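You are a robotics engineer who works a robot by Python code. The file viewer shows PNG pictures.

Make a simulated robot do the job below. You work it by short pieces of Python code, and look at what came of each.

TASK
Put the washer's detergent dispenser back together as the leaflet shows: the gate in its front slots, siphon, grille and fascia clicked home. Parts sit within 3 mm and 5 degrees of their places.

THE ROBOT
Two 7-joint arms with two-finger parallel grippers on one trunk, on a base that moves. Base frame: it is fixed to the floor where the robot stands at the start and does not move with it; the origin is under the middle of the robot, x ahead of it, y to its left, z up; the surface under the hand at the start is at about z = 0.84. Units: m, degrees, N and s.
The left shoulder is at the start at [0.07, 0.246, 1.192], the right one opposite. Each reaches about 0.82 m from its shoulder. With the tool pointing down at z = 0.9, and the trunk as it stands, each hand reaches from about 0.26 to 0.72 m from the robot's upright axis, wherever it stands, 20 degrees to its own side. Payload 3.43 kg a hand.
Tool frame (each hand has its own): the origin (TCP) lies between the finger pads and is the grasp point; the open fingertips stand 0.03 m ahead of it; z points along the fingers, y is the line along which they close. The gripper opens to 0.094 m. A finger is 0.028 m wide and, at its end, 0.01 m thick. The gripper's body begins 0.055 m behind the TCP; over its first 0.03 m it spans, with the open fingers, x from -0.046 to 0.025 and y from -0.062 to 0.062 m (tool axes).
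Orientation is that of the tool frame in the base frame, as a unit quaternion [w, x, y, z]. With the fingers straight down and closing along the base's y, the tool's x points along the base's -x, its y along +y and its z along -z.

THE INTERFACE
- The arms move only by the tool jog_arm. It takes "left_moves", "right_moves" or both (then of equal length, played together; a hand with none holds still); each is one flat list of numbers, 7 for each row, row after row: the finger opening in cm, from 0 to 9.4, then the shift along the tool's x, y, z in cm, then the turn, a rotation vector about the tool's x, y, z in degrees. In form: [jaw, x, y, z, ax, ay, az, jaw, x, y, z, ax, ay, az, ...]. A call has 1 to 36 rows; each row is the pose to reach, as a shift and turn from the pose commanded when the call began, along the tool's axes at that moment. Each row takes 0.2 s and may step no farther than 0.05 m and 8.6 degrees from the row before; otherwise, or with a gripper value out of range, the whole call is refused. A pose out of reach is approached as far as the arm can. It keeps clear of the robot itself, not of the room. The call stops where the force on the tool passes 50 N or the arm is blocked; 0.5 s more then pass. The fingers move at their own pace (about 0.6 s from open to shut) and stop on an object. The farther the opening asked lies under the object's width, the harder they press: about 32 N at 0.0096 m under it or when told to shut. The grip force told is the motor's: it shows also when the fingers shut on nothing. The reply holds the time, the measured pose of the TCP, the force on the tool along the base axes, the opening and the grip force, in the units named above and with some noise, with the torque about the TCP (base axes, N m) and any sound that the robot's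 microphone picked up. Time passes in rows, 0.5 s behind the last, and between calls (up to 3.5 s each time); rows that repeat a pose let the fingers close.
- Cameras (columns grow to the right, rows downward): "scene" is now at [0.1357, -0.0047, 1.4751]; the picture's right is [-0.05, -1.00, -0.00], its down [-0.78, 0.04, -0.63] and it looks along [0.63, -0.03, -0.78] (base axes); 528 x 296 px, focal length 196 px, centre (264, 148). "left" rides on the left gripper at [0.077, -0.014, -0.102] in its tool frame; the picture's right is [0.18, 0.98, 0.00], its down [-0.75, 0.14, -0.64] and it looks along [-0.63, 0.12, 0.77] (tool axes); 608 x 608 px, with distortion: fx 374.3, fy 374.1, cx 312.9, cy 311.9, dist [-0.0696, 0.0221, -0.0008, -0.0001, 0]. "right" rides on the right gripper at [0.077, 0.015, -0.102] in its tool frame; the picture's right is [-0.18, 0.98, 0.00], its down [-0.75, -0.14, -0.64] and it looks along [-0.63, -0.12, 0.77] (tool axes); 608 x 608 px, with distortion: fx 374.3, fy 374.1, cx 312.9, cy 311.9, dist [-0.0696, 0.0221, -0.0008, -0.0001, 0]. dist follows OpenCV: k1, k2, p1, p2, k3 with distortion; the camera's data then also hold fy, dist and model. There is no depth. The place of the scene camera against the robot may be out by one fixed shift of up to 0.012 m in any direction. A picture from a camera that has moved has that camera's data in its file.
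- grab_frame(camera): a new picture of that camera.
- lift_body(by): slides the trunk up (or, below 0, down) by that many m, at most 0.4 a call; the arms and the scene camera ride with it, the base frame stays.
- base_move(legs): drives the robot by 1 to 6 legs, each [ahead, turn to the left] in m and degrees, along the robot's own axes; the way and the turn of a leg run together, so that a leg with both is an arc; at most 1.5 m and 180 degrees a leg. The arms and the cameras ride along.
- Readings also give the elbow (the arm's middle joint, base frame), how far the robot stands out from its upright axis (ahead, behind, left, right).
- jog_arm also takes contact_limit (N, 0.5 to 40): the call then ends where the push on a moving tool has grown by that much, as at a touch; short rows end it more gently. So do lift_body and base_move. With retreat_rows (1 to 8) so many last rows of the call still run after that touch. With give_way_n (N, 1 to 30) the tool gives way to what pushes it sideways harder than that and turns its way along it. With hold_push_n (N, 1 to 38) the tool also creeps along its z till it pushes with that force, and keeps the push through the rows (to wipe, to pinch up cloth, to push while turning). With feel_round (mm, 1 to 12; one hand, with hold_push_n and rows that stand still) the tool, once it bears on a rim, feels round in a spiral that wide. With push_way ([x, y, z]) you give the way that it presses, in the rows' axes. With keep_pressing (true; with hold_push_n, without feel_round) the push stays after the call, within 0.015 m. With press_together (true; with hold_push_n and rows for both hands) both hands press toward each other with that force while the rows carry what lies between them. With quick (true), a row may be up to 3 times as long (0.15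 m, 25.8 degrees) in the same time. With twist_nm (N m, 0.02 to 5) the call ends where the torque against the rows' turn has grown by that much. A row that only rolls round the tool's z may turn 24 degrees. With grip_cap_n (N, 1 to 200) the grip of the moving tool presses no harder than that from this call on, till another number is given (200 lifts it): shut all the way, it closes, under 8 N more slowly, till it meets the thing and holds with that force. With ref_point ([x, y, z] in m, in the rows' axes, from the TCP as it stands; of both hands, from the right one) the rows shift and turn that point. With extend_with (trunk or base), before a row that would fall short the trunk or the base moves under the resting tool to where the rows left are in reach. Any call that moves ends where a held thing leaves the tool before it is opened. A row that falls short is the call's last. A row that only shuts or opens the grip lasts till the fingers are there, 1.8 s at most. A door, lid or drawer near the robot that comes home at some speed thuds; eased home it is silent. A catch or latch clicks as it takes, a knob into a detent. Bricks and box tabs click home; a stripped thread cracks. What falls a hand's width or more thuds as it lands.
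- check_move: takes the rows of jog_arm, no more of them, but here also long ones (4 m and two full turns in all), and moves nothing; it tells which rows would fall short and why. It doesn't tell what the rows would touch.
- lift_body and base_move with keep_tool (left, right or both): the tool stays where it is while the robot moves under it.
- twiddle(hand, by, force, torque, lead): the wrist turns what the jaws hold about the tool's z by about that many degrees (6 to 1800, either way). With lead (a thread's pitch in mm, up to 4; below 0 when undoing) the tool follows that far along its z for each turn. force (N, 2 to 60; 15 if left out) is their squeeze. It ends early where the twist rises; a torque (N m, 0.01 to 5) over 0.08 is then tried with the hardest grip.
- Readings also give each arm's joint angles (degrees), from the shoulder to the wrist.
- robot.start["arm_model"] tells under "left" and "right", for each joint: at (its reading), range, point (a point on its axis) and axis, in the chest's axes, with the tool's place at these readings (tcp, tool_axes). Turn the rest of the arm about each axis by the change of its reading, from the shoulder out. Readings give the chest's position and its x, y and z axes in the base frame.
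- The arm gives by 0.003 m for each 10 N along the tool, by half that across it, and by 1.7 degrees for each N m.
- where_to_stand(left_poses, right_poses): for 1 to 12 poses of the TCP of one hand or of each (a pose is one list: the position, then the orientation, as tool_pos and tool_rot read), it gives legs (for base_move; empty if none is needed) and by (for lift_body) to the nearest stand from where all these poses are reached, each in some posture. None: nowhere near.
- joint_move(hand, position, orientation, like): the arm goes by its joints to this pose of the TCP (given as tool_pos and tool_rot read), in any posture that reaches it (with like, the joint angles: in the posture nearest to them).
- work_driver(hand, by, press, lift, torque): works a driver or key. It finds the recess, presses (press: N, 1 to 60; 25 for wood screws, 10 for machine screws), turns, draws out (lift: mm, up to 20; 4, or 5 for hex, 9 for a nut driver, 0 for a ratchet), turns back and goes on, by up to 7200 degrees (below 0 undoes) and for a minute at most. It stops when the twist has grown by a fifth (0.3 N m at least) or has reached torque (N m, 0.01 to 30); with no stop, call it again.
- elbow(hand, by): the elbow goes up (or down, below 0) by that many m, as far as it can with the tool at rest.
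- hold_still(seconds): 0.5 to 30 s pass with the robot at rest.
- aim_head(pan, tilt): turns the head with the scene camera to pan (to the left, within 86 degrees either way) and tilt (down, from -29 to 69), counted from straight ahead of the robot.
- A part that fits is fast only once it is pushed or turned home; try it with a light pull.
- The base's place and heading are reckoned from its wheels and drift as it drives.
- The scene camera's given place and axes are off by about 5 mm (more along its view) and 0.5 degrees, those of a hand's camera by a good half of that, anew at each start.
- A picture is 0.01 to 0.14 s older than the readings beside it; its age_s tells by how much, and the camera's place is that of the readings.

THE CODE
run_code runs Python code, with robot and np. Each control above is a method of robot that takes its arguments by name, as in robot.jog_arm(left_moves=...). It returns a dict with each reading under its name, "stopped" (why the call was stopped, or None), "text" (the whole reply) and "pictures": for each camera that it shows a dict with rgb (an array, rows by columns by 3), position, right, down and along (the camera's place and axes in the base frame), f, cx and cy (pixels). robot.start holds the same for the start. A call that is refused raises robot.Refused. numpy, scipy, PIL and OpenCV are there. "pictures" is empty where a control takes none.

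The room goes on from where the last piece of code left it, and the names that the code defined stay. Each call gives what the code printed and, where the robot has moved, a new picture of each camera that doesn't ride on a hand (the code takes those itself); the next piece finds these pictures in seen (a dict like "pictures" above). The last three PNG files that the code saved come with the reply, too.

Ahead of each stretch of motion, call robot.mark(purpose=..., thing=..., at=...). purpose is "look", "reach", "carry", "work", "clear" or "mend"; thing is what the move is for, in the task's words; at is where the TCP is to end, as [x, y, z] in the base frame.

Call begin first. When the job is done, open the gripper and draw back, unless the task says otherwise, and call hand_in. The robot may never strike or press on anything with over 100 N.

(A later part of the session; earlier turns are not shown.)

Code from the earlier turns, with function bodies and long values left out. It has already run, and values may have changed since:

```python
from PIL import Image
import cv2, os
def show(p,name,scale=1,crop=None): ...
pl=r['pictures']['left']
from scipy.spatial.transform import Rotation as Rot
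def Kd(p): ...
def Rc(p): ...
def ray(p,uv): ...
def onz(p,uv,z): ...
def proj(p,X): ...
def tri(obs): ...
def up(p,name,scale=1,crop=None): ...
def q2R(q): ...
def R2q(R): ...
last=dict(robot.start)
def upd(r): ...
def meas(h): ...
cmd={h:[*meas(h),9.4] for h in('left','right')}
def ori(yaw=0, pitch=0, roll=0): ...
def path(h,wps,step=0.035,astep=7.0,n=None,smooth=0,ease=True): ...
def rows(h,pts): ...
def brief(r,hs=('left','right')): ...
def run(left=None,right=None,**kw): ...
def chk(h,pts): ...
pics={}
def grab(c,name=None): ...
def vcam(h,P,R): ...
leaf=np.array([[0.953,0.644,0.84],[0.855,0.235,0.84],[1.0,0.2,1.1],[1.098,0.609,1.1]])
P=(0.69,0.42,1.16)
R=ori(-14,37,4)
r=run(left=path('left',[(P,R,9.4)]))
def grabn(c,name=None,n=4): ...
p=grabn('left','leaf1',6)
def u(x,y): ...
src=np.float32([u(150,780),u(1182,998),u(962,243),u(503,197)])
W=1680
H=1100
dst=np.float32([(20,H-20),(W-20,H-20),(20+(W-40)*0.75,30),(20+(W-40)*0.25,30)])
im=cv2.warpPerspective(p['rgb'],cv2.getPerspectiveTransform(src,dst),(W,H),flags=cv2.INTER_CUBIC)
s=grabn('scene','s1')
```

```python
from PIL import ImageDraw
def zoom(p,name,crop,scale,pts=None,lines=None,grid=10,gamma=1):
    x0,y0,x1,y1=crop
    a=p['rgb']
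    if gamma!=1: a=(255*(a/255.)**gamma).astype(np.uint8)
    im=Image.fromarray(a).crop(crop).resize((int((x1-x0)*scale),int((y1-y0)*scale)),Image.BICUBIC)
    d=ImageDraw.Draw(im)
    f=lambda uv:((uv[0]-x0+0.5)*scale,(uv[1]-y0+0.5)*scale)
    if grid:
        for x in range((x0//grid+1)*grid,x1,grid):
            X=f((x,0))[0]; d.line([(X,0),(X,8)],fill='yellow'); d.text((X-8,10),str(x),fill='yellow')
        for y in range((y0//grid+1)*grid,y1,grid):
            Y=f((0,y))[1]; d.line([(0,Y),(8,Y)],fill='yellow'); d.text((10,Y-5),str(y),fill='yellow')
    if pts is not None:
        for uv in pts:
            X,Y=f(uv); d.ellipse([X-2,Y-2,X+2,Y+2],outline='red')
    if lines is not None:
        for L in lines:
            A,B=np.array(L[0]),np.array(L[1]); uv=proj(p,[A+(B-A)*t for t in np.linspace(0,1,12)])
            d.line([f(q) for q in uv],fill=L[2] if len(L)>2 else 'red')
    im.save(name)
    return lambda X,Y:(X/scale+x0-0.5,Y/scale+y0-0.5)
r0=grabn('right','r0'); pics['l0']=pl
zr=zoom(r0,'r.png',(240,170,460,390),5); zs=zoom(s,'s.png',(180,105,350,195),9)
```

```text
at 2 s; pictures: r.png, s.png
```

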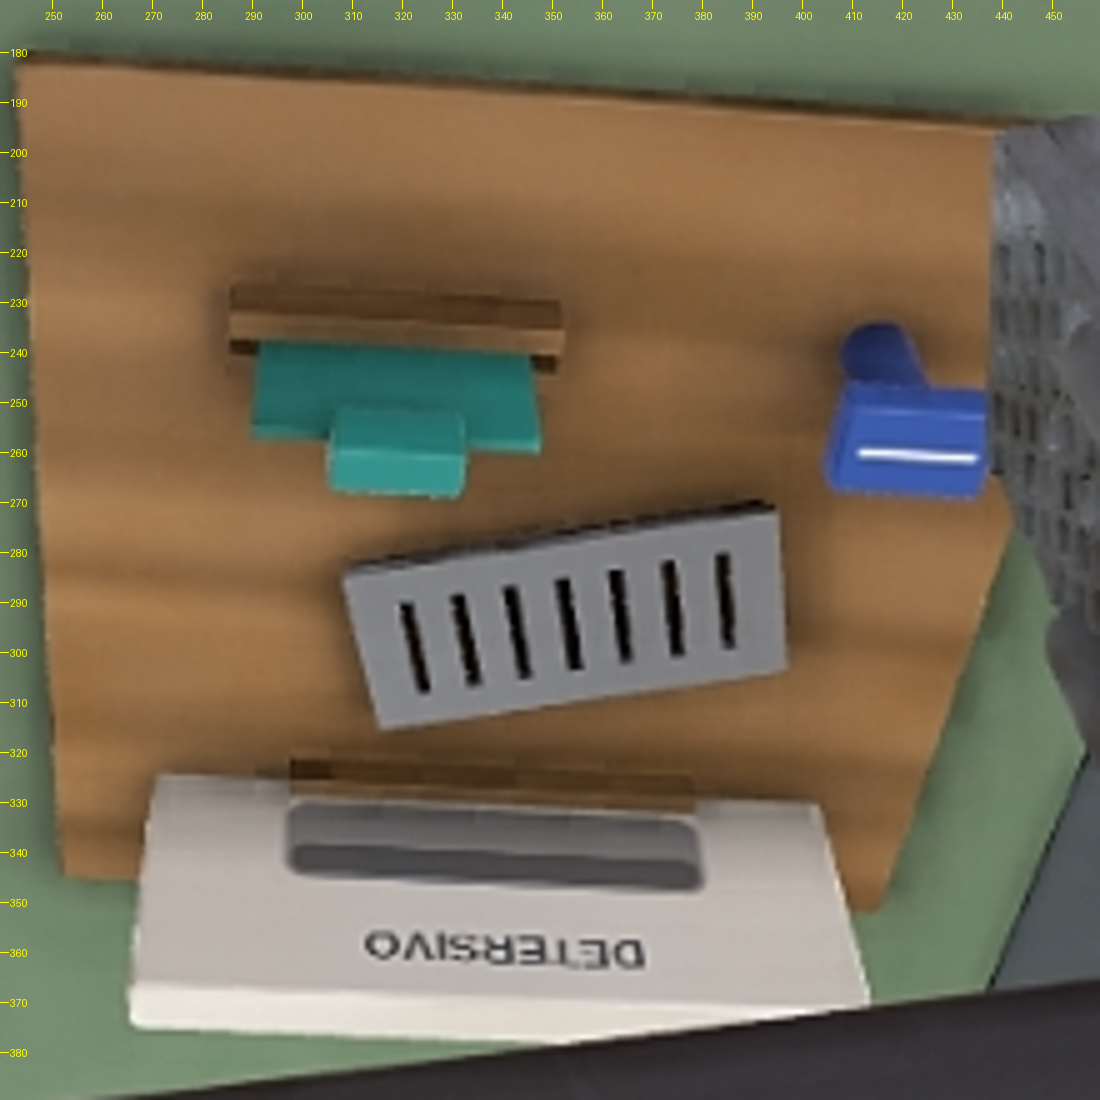

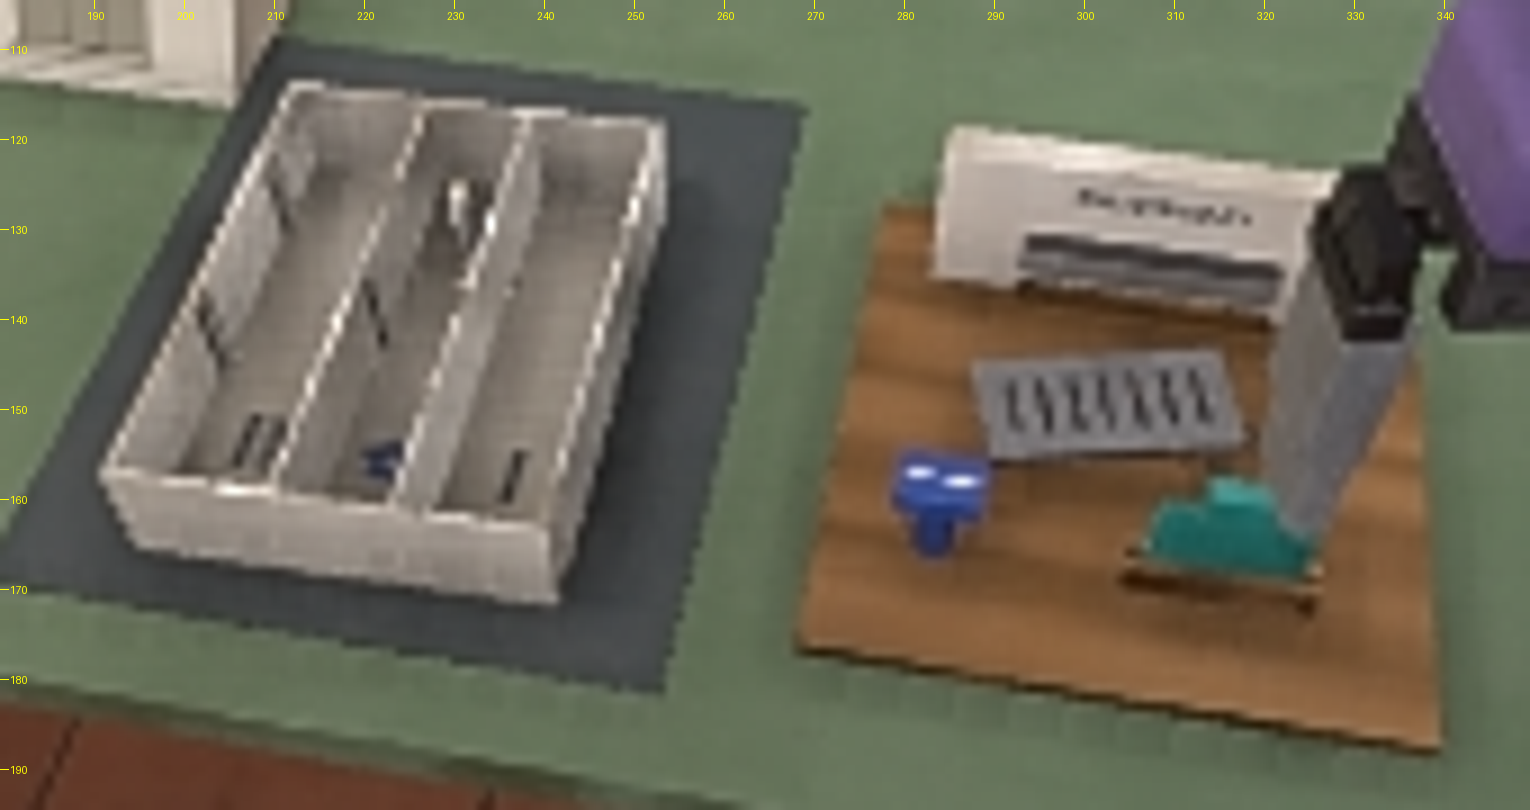

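```python
for n,a,b in [('gate',(398,473),(1240,489)),('siph',(917,455),(941,476)),('grille',(570,624),(1108,403)),('board',(17,64),(1442,748)),('board2',(878,910),(885,204))]:
    print(n,tri([(r0,zr(*a)),(s,zs(*b))]))
print('siph base',onz(r0,zr(876,353),0.846),'top',[onz(r0,zr(917,455),z) for z in(0.88,0.89,0.90)])
print('gate stand',onz(r0,zr(230,286),0.846),onz(r0,zr(560,301),0.846),'top',[onz(r0,zr(398,473),z) for z in(0.90,0.91,0.92)])
print('fascia',onz(r0,zr(158,773),0.846),onz(r0,zr(820,804),0.846),[onz(r0,zr(131,985),z) for z in(0.91,0.92,0.93)])
print('grille',[onz(r0,zr(*a),0.858) for a in[(343,577),(776,508),(788,668),(381,731)]])
zl=lambda x,y:(120+x/4-0.5,30+y/4-0.5)
for n,a in dict(fr=(141,88),fl=(1006,478),rl=(629,1213),slotR=(573,752),slotL=(793,833),rib1=(339,760),rib2=(510,822)).items(): print(n,onz(pl,zl(*a),0.895))
print(onz(pl,zl(228,60),0.841),onz(pl,zl(981,408),0.841),onz(pl,zl(369,973),0.88),onz(pl,zl(397,905),0.845))
Rz=ori(77)
poses=[[0.48,-0.195,0.92,*R2q(Rz)],[0.51,-0.09,0.91,*R2q(Rz)],[0.59,-0.17,0.88,*R2q(ori(100))],[0.655,-0.19,0.93,*R2q(Rz)],[0.66,0.18,0.925,*R2q(Rz)],[0.66,0.18,1.0,*R2q(Rz)],[0.74,0.095,0.91,*R2q(Rz)],[0.725,0.10,0.92,*R2q(ori(-13))],[0.545,0.145,0.92,*R2q(Rz)]]
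print(robot.where_to_stand(right_poses=poses))
```

```text
gate (array([ 0.5439, -0.2258,  0.8818]), [array([1.2, 3.3]), array([0.3, 1.1])])
siph (array([ 0.5566, -0.1024,  0.8857]), [array([0.4, 1.9]), array([0.1, 0.6])])
grille (array([ 0.6256, -0.1908,  0.842 ]), [array([0.2, 1.3]), array([0. , 0.5])])
board (array([ 0.4405, -0.2929,  0.8474]), [array([3.7, 3.2]), array([1.2, 1.1])])
board2 (array([ 0.7698, -0.1029,  0.8323]), [array([-0. ,  0.3]), array([-0. ,  0.1])])
siph base [ 0.5481 -0.1042  0.846 ] top [array([ 0.5577, -0.1016,  0.88  ]), array([ 0.5509, -0.1039,  0.89  ]), array([ 0.544 , -0.1062,  0.9   ])]
gate stand [ 0.5003 -0.2612  0.846 ] [ 0.5193 -0.1817  0.846 ] top [array([ 0.5273, -0.2246,  0.9   ]), array([ 0.521 , -0.2237,  0.91  ]), array([ 0.5146, -0.2227,  0.92  ])]
fascia [ 0.6534 -0.3192  0.846 ] [ 0.7032 -0.123   0.846 ] [array([ 0.6757, -0.3275,  0.91  ]), array([ 0.665 , -0.3236,  0.92  ]), array([ 0.6543, -0.3197,  0.93  ])]
grille [array([ 0.5838, -0.2488,  0.858 ]), array([ 0.5826, -0.1333,  0.858 ]), array([ 0.6373, -0.1323,  0.858 ]), array([ 0.6392, -0.2485,  0.858 ])]
fr [0.5313 0.0543 0.895 ]
fl [0.572  0.2362 0.895 ]
rl [0.8047 0.1829 0.895 ]
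slotR [0.6543 0.1503 0.895 ]
slotL [0.6663 0.2074 0.895 ]
rib1 [0.6667 0.0937 0.895 ]
rib2 [0.6762 0.1366 0.895 ]
[0.5301 0.0553 0.841 ] [0.5707 0.2364 0.841 ] [0.74   0.0992 0.88  ] [0.7386 0.1003 0.845 ]
{'stopped': None, 'text': 'legs: [[0.0, 53.1], [0.375, 0.0], [0.0, -53.1]]\nby: 0.0', 'legs': [[0.0, 53.1], [0.375, 0.0], [0.0, -53.1]], 'by': 0.0, 'pictures': {}}
at 2 s; pictures: scene
```

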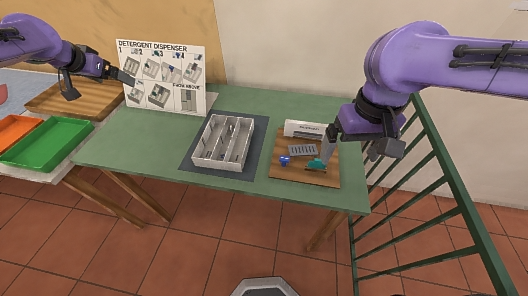

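```python
from scipy.optimize import least_squares
AM=robot.start['arm_model']
def rodr(a,t):
    K=np.array([[0,-a[2],a[1]],[a[2],0,-a[0]],[-a[1],a[0],0]]); return np.eye(3)+np.sin(t)*K+(1-np.cos(t))*K@K
def fk(h,q):
    m=AM[h];R=np.eye(3);t=np.zeros(3);pts=[]
    for i in range(7):
        a=np.array(m['axis'][i]);a=a/np.linalg.norm(a);p=np.array(m['point'][i]);pts.append(R@p+t)
        Ri=rodr(a,np.radians(q[i]-m['at'][i])); t=t+R@(p-Ri@p); R=R@Ri
    return R@np.array(m['tcp'])+t,R@np.array(m['tool_axes']).T,pts
def ik(h,P,R,base,q0):
    bx,by,bh,bz=base;B=Rot.from_euler('z',bh,degrees=True)
    Pc=B.inv().apply(np.array(P)-[bx,by,bz]);Rm=(B.inv()*R).as_matrix()
    rg=np.array(AM[h]['range']);q0=np.clip(q0,rg[:,0]+3.1,rg[:,1]-3.1)
    def f(q):
        p,M,_=fk(h,q); return np.r_[(p-Pc)*1000,np.degrees(Rot.from_matrix(M@Rm.T).as_rotvec())*3,(q-q0)*0.01]
    s_=least_squares(f,q0,bounds=(rg[:,0]+3,rg[:,1]-3),max_nfev=60)
    return s_.x,np.linalg.norm(s_.fun[:6])
print(fk('left',last['left_joint angles'])[0])
PS=[((0.522,-0.224,0.92),77),((0.522,-0.224,1.0),77),((0.66,0.18,1.0),77),((0.66,0.18,0.925),77),((0.548,-0.104,0.905),77),((0.74,0.10,0.905),77),((0.61,-0.19,0.875),90),((0.725,0.10,0.92),-13),((0.69,-0.225,0.92),77),((0.545,0.145,0.92),77)]
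for base in [(0.15,0,0,1.192),(0.15,0.02,15,1.192),(0.16,0.03,20,1.192),(0.13,0.02,15,1.192),(0.14,0.012,10,1.192)]:
    print(base);q=np.array(last['right_joint angles'])
    for P,y in PS:
        q,e=ik('right',P,ori(y),base,q); print('  ',P,y,q.round(),round(e,1))
```

```text
[ 0.6889  0.42   -0.0319]
(0.15, 0, 0, 1.192)
   (0.522, -0.224, 0.92) 77 [127.  55.  35. 131. -70. -70.   8.] 0.0
   (0.522, -0.224, 1.0) 77 [140.  59.  37. 134. -54. -82.   7.] 0.0
   (0.66, 0.18, 1.0) 77 [  90.  -20.   90.   44.  -57. -106.   21.] 8.4
   (0.66, 0.18, 0.925) 77 [  80.  -20.   90.   43.  -69. -100.   17.] 10.8
   (0.548, -0.104, 0.905) 77 [ 80.  43.  83. 119. -73. -98.  31.] 0.0
   (0.74, 0.1, 0.905) 77 [ 79. -20.  90.  24. -68. -97.  -3.] 6.6
   (0.61, -0.19, 0.875) 90 [ 76.  51.  85. 109. -75. -93.  -3.] 0.0
   (0.725, 0.1, 0.92) -13 [ 82. -18.  85.  30. -61. -99.  92.] 0.0
   (0.69, -0.225, 0.92) 77 [  74.   47.   98.   92.  -68. -105.    0.] 0.0
   (0.545, 0.145, 0.92) 77 [  79.   -6.   87.   81.  -68. -105.   43.] 0.0
(0.15, 0.02, 15, 1.192)
   (0.522, -0.224, 0.92) 77 [167.  48. -18. 141. -69. -46.  -6.] 8.3
   (0.522, -0.224, 1.0) 77 [167.  -3. -22. 141.  24. -38. -85.] 17.2
   (0.66, 0.18, 1.0) 77 [132. -20.  23.  73.  12. -66. -11.] 0.0
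   (0.66, 0.18, 0.925) 77 [122. -20.  23.  71.   3. -58. -10.] 0.0
   (0.548, -0.104, 0.905) 77 [146.   2.   5. 134. -19. -15. -33.] 0.0
   (0.74, 0.1, 0.905) 77 [115. -10.  17.  66.   0. -59. -20.] 0.0
   (0.61, -0.19, 0.875) 90 [139.  18.  -6. 123. -31. -19. -53.] 0.0
   (0.725, 0.1, 0.92) -13 [122. -19.   7.  71.  19. -56.  60.] 0.0
   (0.69, -0.225, 0.92) 77 [142.  35.  -1. 108. -35. -44. -35.] 0.0
   (0.545, 0.145, 0.92) 77 [134. -15.  35. 102. -16. -41.   6.] 0.0
(0.16, 0.03, 20, 1.192)
   (0.522, -0.224, 0.92) 77 [167.  36. -30. 141. -53. -31. -30.] 24.4
   (0.522, -0.224, 1.0) 77 [167.   1. -33. 141.  22. -42. -88.] 33.9
   (0.66, 0.18, 1.0) 77 [140. -20.  17.  85.  21. -59. -18.] 0.0
   (0.66, 0.18, 0.925) 77 [129. -20.  16.  83.  12. -50. -18.] 0.0
   (0.548, -0.104, 0.905) 77 [148.   3.  -2. 141. -12.  -9. -44.] 0.1
   (0.74, 0.1, 0.905) 77 [122.  -7.  11.  79.   6. -50. -27.] 0.0
   (0.61, -0.19, 0.875) 90 [142.  20. -16. 129. -26. -13. -62.] 0.0
   (0.725, 0.1, 0.92) -13 [127. -17.   2.  83.  26. -50.  52.] 0.0
   (0.69, -0.225, 0.92) 77 [150.  35. -14. 114. -32. -38. -42.] 0.0
   (0.545, 0.145, 0.92) 77 [140. -15.  30. 110.  -8. -34.  -2.] 0.0
(0.13, 0.02, 15, 1.192)
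   (0.522, -0.224, 0.92) 77 [167.  50. -17. 140. -71. -48.  -4.] 0.0
   (0.522, -0.224, 1.0) 77 [167.  -4. -21. 141.  25. -35. -88.] 3.8
   (0.66, 0.18, 1.0) 77 [129. -20.  21.  68.  13. -69. -12.] 0.0
   (0.66, 0.18, 0.925) 77 [119. -20.  21.  66.   5. -61. -11.] 0.0
   (0.548, -0.104, 0.905) 77 [145.   4.   5. 131. -17. -18. -35.] 0.0
   (0.74, 0.1, 0.905) 77 [111. -10.  17.  59.   2. -63. -21.] 0.0
   (0.61, -0.19, 0.875) 90 [137.  20.  -5. 119. -28. -22. -54.] 0.0
   (0.725, 0.1, 0.92) -13 [118. -17.   6.  65.  19. -60.  60.] 0.0
   (0.69, -0.225, 0.92) 77 [139.  36.   2. 103. -34. -48. -36.] 0.0
   (0.545, 0.145, 0.92) 77 [132. -14.  33.  98. -15. -43.   3.] 0.0
(0.14, 0.012, 10, 1.192)
   (0.522, -0.224, 0.92) 77 [147.  83.  15. 138. -75. -87.  11.] 0.0
   (0.522, -0.224, 1.0) 77 [ 155.   91.   25.  140.  -55. -110.   19.] 0.0
   (0.66, 0.18, 1.0) 77 [107.  -6.  62.  60. -33. -89.  17.] 0.0
   (0.66, 0.18, 0.925) 77 [100.  -8.  59.  58. -40. -81.  14.] 0.0
   (0.548, -0.104, 0.905) 77 [121.  45.  39. 127. -71. -65.  23.] 0.0
   (0.74, 0.1, 0.905) 77 [ 94.   0.  61.  50. -43. -84.   2.] 0.0
   (0.61, -0.19, 0.875) 90 [107.  63.  49. 116. -74. -75.  -8.] 0.0
   (0.725, 0.1, 0.92) -13 [101.   1.  53.  57. -37. -79.  92.] 0.0
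   (0.69, -0.225, 0.92) 77 [107.  61.  55. 100. -61. -82.  -8.] 0.0
   (0.545, 0.145, 0.92) 77 [104.   4.  63.  93. -55. -76.  37.] 0.0
at 2 s; pictures: none, as the robot has not moved
```

```python
robot.mark(purpose='reach',thing='gate',at=[0.547,-0.10,1.164])
r=upd(robot.base_move(legs=[[0.14,13]])); print(r['text'])
for h in('left','right'): cmd[h][0],cmd[h][1]=meas(h)
r1=grabn('right','r1'); show(r1,'r.png',1.5)
l1=grabn('left','l1'); up(l1,'l.png',1.5)
```

```text
t: 4.5
left_tool_pos: [0.7174, 0.575, 1.1618]
left_tool_rot: [0.318, -0.001, 0.947, 0.03]
left_wrist_force: [-0.1, 0.4, 0.1]
left_moment: [-0.02, 0.0, -0.01]
left_width: 0.094
left_gripper_force: 0.1
left_joint angles: [141.5, 32.8, 11.2, 67.5, -11.6, -46.4, -9.2]
left_elbow: [0.291, 0.4586, 1.3664]
right_tool_pos: [0.5445, -0.1017, 1.163]
right_tool_rot: [0.001, -0.111, 0.994, 0.001]
right_wrist_force: [0.2, -0.7, 0.0]
right_moment: [0.02, -0.03, -0.02]
right_width: 0.0941
right_gripper_force: 0.1
right_joint angles: [166.7, 46.8, 37.0, 124.6, -16.9, -95.5, 78.7]
right_elbow: [0.3732, -0.39, 1.3917]
trunk travel left (down, up): [-0.772, 0.068]
robot x, y, heading: [0.14, 0.014, 13.0]
stands out: [0.728, 0.272, 0.488, 0.523]
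chest position: [0.1362, 0.0145, 1.1932]
chest axes: [[0.9757, 0.219, 0.0008], [-0.219, 0.9757, 0.0004], [-0.0007, -0.0006, 1.0]]
head pan, tilt: [-3.1, 51.2]
at 5 s; pictures: scene, r.png, l.png
```

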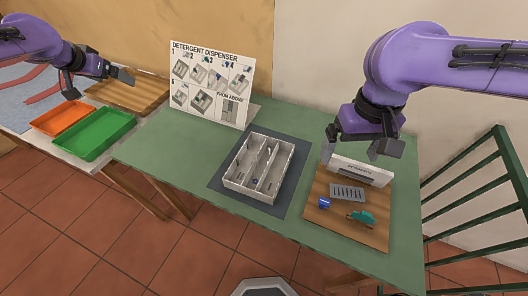

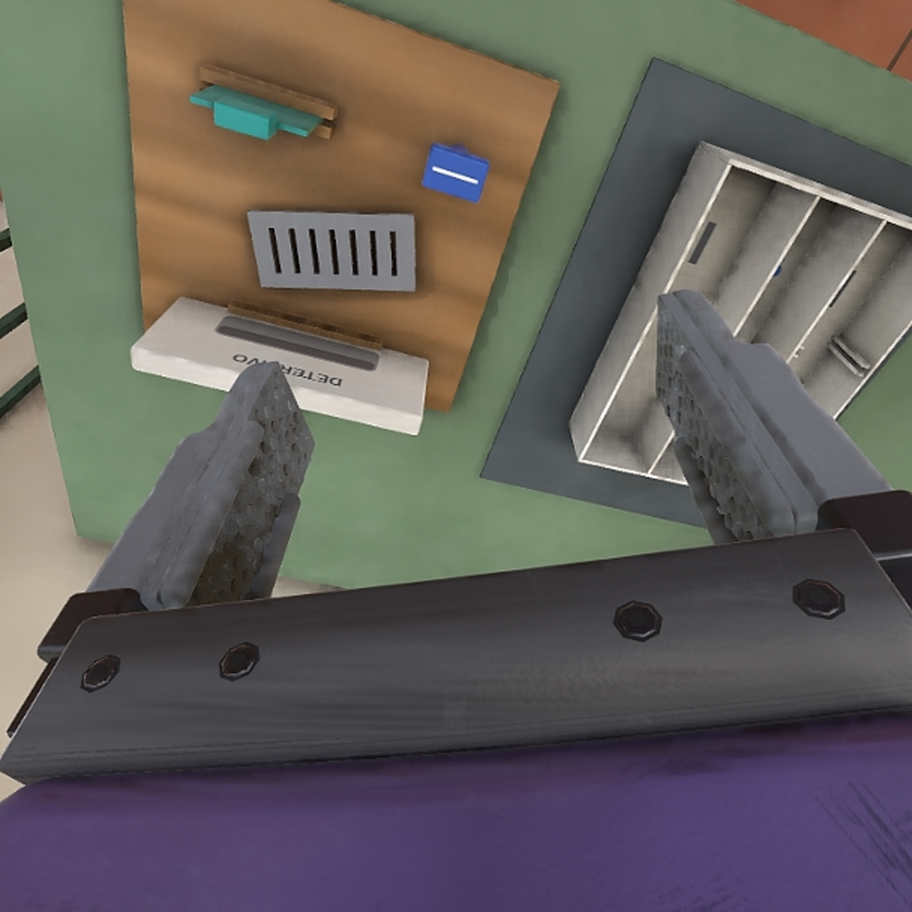

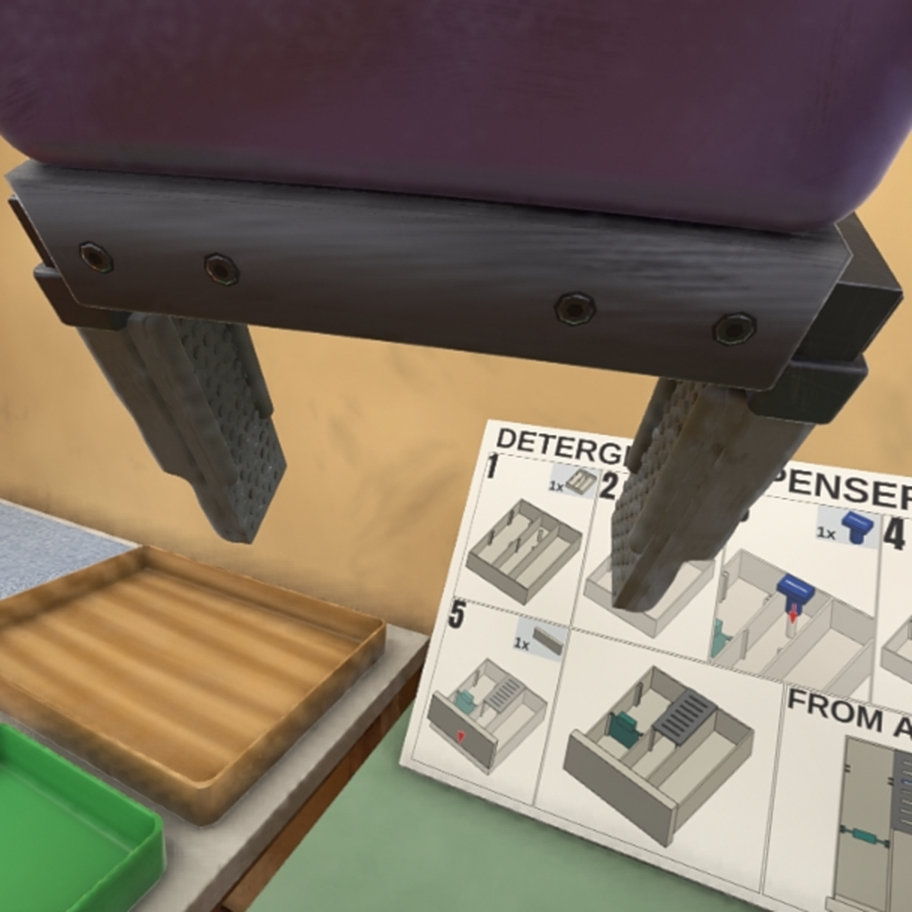

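```python
z1=zoom(r1,'r.png',(80,30,380,300),5)
```

```text
at 5 s; pictures: r.png
```

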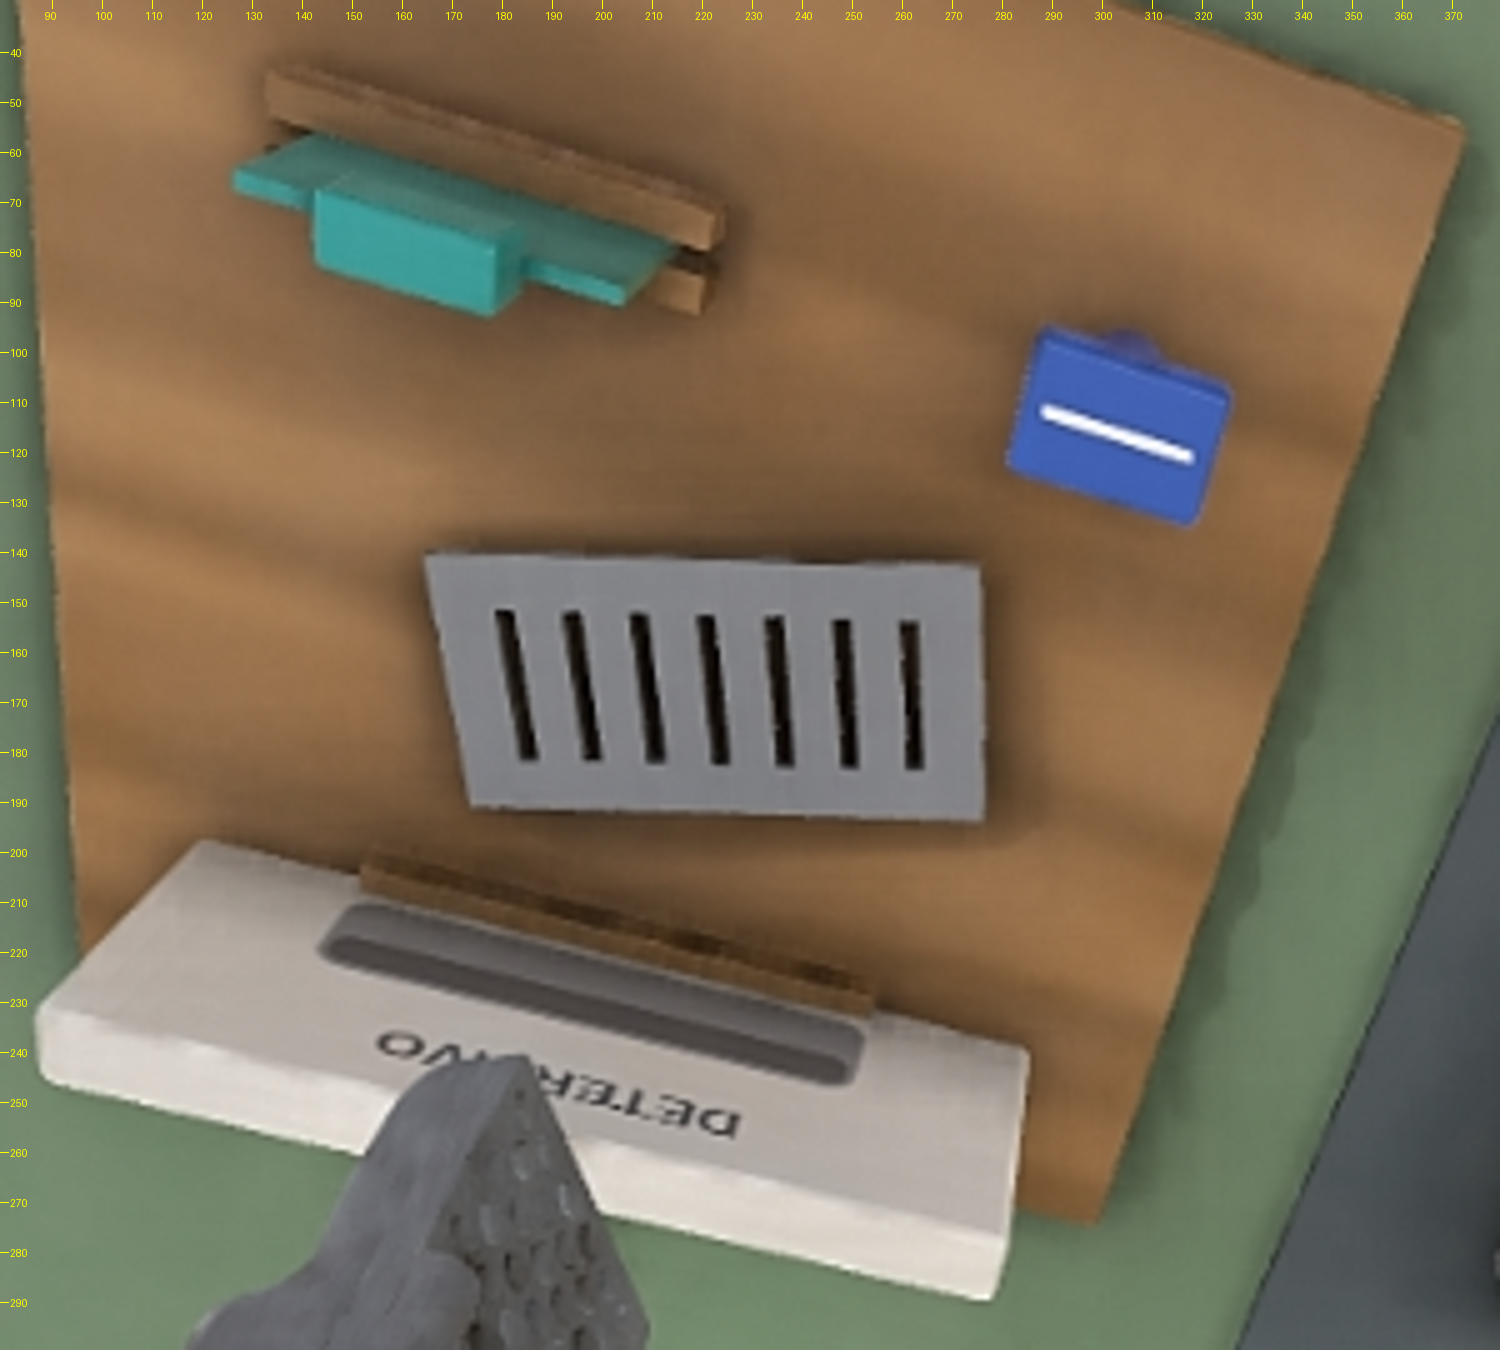

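```python
OBS={}
def ob(n,pic,uv): OBS.setdefault(n,{})[pic]=np.array(uv,float)
for n,a,b in [('gtabNR',(331,447),(314,190)),('gtabFR',(331,492),(315,263)),('gtabFL',(462,499),(493,318)),('gtabNL',(468,454),(499,244)),('gplFR',(251,438),(232,189)),('gplFL',(541,454),(623,306)),
 ('sipR',(858,453),(1041,410)),('sipL',(977,458),(1193,459)),('grNR',(342,577),(424,553)),('grNL',(776,508),(980,565)),('grFL',(788,668),(985,821)),('grFR',(381,731),(471,805)),
 ('faTNR',(131,985),(36,1007)),('faTFR',(130,1027),(41,1080)),('faBR',(158,773),(204,838)),('faBL',(820,804),(1030,1050)),('boardFL',(878,910),(1099,1224))]:
    ob(n,'r0',zr(*a));ob(n,'r1',z1(*b)); print(n,tri([(pics[k],v) for k,v in OBS[n].items()]))
chk('right',[(np.array(P),ori(y),4.0) for P,y in [((0.522,-0.224,0.99),77)]+PS])
```

```text
gtabNR (array([ 0.5048, -0.237 ,  0.9229]), [array([-1.3,  1.2]), array([ 2. , -1.2])])
gtabFR (array([ 0.5149, -0.2388,  0.9245]), [array([-1.1,  1. ]), array([ 1.7, -1.1])])
gtabFL (array([ 0.5225, -0.2114,  0.9239]), [array([-1.3,  1.1]), array([ 1.9, -1.2])])
gtabNL (array([ 0.5118, -0.2086,  0.9233]), [array([-1.4,  1.3]), array([ 2.1, -1.3])])
gplFR (array([ 0.5063, -0.2553,  0.9112]), [array([-1.1,  1. ]), array([ 1.7, -1. ])])
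gplFL (array([ 0.5225, -0.1931,  0.9108]), [array([-1.3,  1.1]), array([ 1.9, -1.2])])
sipR (array([ 0.5376, -0.1228,  0.9068]), [array([-1.6,  1.1]), array([ 2.1, -1.2])])
sipL (array([ 0.5452, -0.0956,  0.9049]), [array([-1.7,  1.1]), array([ 2.3, -1.2])])
grNR (array([ 0.5734, -0.2483,  0.8744]), [array([-1.1,  1. ]), array([ 1.6, -1. ])])
grNL (array([ 0.5738, -0.137 ,  0.8721]), [array([-1.3,  1. ]), array([ 1.8, -1. ])])
grFL (array([ 0.6272, -0.1366,  0.8722]), [array([-1.6,  1.3]), array([ 2.2, -1.3])])
grFR (array([ 0.6245, -0.2475,  0.8774]), [array([-1.1,  1.1]), array([ 1.6, -1.1])])
faTNR (array([ 0.6376, -0.3146,  0.9472]), [array([-0.8,  1.1]), array([ 1.5, -1.1])])
faTFR (array([ 0.6538, -0.3193,  0.9469]), [array([-0.8,  1.1]), array([ 1.5, -1.1])])
faBR (array([ 0.6385, -0.3149,  0.8653]), [array([-0.8,  0.9]), array([ 1.3, -0.9])])
faBL (array([ 0.6881, -0.1279,  0.8635]), [array([-1.4,  1.2]), array([ 1.9, -1.1])])
boardFL (array([ 0.7401, -0.1107,  0.8607]), [array([-1.4,  1.1]), array([ 1.8, -1.1])])
every row is in reach
at 5 s; pictures: scene
```

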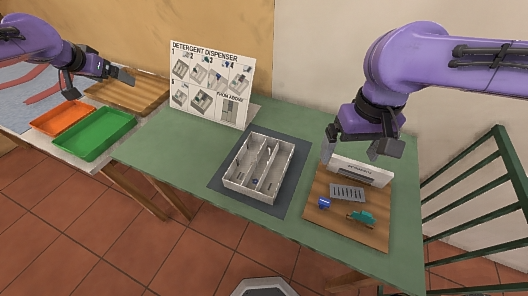

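```python
dr=np.array([[0.531,0.054,0.84],[0.572,0.236,0.84],[0.805,0.183,0.895],[0.763,0.0,0.895],[0.66,0.18,0.96],[0.74,0.1,0.96]])
for P,a in [((0.54,0.35,1.02),(-48,24,0)),((0.54,0.35,1.02),(-55,24,0)),((0.52,0.34,1.02),(-52,26,5)),((0.52,0.34,1.03),(-52,24,5))]:
    c=vcam('left',P,ori(*a));print(c['position'],proj(c,dr).round().tolist()); chk('left',[(np.array(P),ori(*a),9.4)])
```

```text
[0.4528 0.4214 1.0811] [[97.0, 212.0], [246.0, 153.0], [349.0, 332.0], [227.0, 346.0], [255.0, 342.0], [257.0, 377.0]]
every row is in reach
[0.4622 0.4315 1.0811] [[130.0, 230.0], [262.0, 162.0], [381.0, 332.0], [261.0, 352.0], [283.0, 346.0], [290.0, 381.0]]
every row is in reach
[0.4304 0.4129 1.0755] [[111.0, 222.0], [260.0, 155.0], [366.0, 319.0], [245.0, 341.0], [282.0, 339.0], [281.0, 370.0]]
every row is in reach
[0.4316 0.4113 1.0894] [[113.0, 224.0], [260.0, 156.0], [365.0, 321.0], [245.0, 345.0], [281.0, 337.0], [281.0, 372.0]]
every row is in reach
at 5 s; pictures: scene
```

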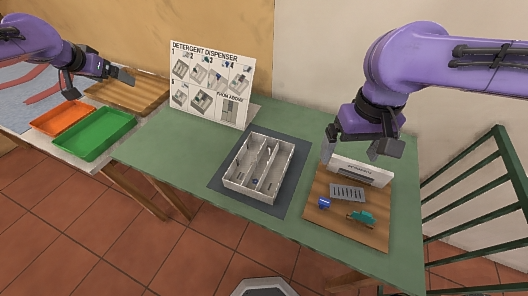

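```python
for P,a in [((0.56,0.33,1.06),(-56,42,5)),((0.55,0.33,1.07),(-56,42,8)),((0.56,0.35,1.06),(-60,44,8))]:
    c=vcam('left',P,ori(*a));print(c['position'],proj(c,dr).round().tolist()); chk('left',[(np.array(P),ori(*a),9.4)])
    q,e=ik('left',P,ori(*a),(0.136,0.0145,12.7,1.193),np.array(last['left_joint angles']));print(q.round(),e)
```

```text
[0.4696 0.418  1.0823] [[96.0, 84.0], [248.0, -19.0], [383.0, 203.0], [257.0, 226.0], [281.0, 217.0], [288.0, 255.0]]
every row is in reach
[156.  61.  16. 121. -31. -37. -41.] 0.0035370274485566748
[0.4558 0.4143 1.0912] [[87.0, 79.0], [243.0, -24.0], [374.0, 193.0], [249.0, 220.0], [278.0, 208.0], [283.0, 247.0]]
every row is in reach
[164.  60.  10. 125. -34. -34. -38.] 0.004224532701191998
[0.4716 0.4413 1.0769] [[89.0, 92.0], [223.0, -11.0], [375.0, 193.0], [255.0, 220.0], [270.0, 214.0], [284.0, 248.0]]
every row is in reach
[157.  66.  15. 119. -31. -40. -46.] 0.0037395645178670395
at 5 s; pictures: scene
```

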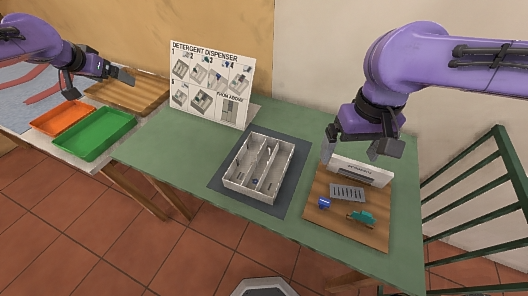

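```python
PR=(0.514,-0.227,0.99)
robot.mark(purpose='reach',thing='gate',at=list(PR))
a=path('right',[(PR,ori(76),5.0)]); b=path('left',[((0.55,0.345,1.06),ori(-58,38,7),9.4)],n=len(a))
r=run(left=b,right=a); print(r['right_joint angles'],r['right_elbow'],r['chest position'])
r2=grabn('right','r2'); show(r2,'r.png',2)
l2=grabn('left','l2'); show(l2,'l.png',2)
```

```text
t 7.5 stopped: None
left [0.5502, 0.344, 1.0591] ypr [-57.6  38.1   6.8] F [0.3, -0.4, -0.5] M [-0.04, 0.0, -0.02] w 0.094 g 0.1
right [0.5145, -0.226, 0.9906] ypr [76.2 -0.2 -0. ] F [-0.8, 0.5, 0.5] M [-0.01, 0.01, -0.03] w 0.0495 g 0.1
left joints allow a turn about the tool's z of [150.0, -290.0]
right joints allow a turn about the tool's z of [150.0, -220.0]
[143.8, 103.4, 35.9, 143.5, -55.6, -121.6, 23.4] [0.3124, -0.4931, 1.1378] [0.1382, 0.015, 1.1938]
at 8 s; pictures: scene, r.png, l.png
```

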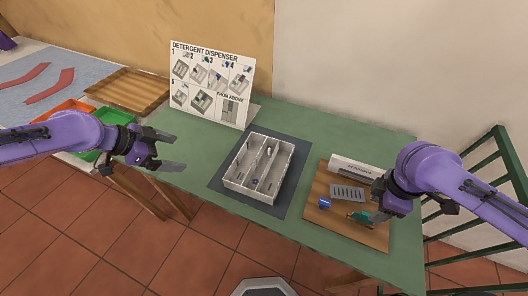

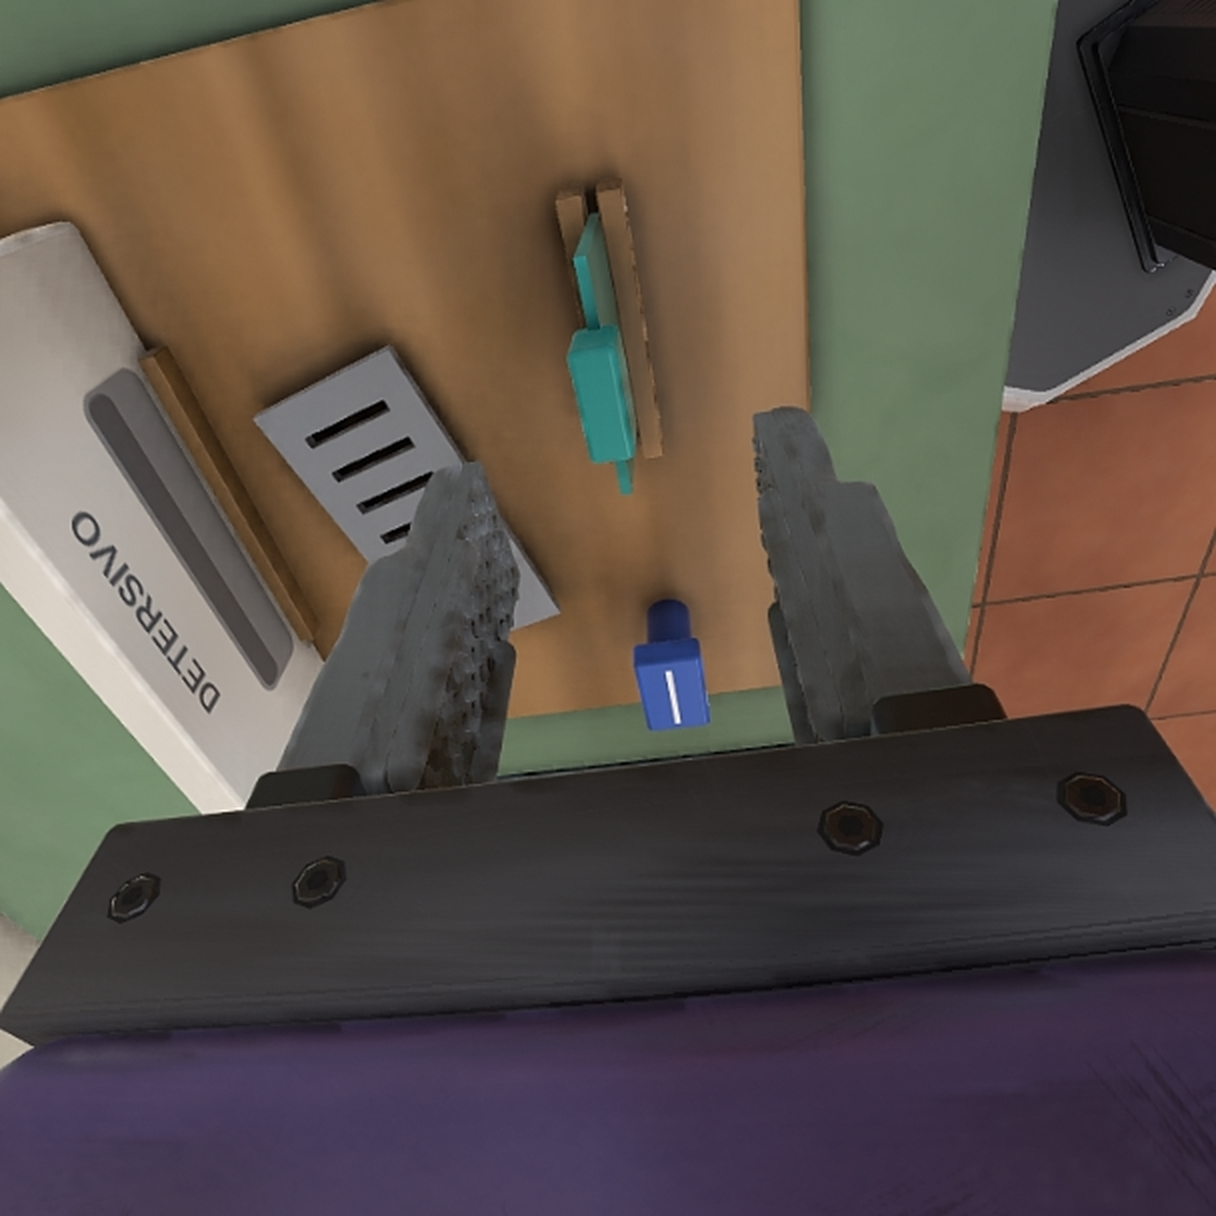

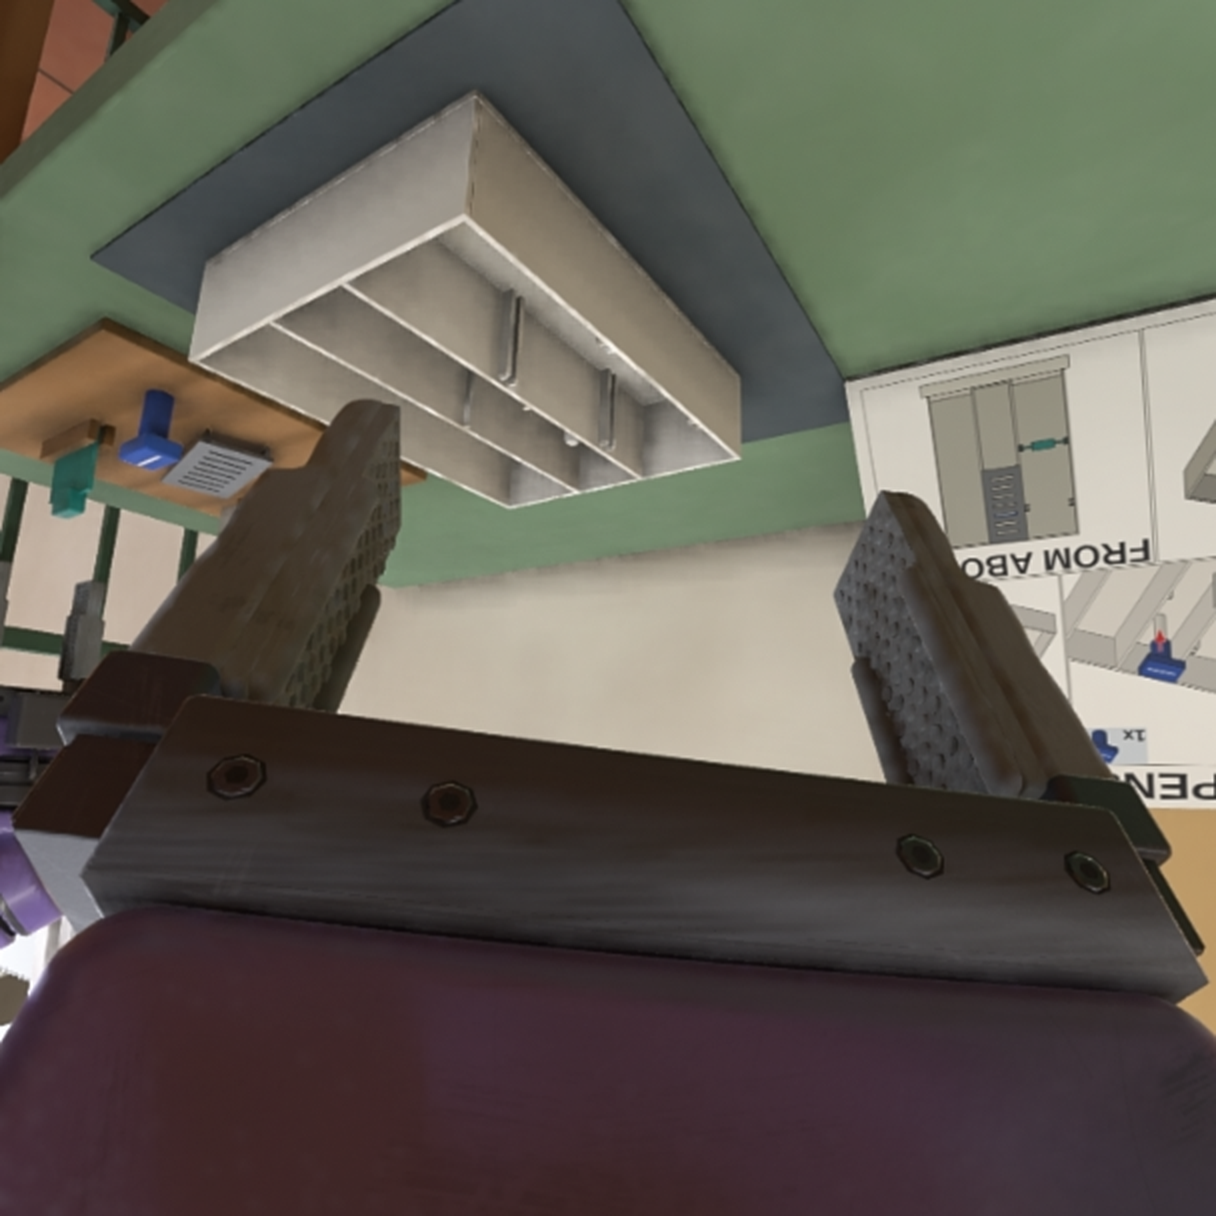

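```python
s2=grabn('scene','s2')
def plane(p,a,b):
    n=np.cross(ray(p,a),ray(p,b)); n/=np.linalg.norm(n); return n,n@p['position']
n1,d1=plane(s,(425,125),(505,290))
for uv in[(498,130),(512,160),(527,192)]:
    v=ray(s2,uv);o=s2['position'];print(o+v*(d1-n1@o)/(n1@v))
z2=zoom(r2,'r.png',(110,80,370,380),4.5)
zl2=zoom(l2,'l.png',(10,30,390,270),4)
z1b=zoom(r1,'r1.png',(360,80,608,340),5)
```

```text
[ 0.7586 -0.5442  1.0787]
[ 0.6492 -0.5183  1.0795]
[ 0.5575 -0.4959  1.0808]
at 8 s; pictures: r.png, l.png, r1.png
```

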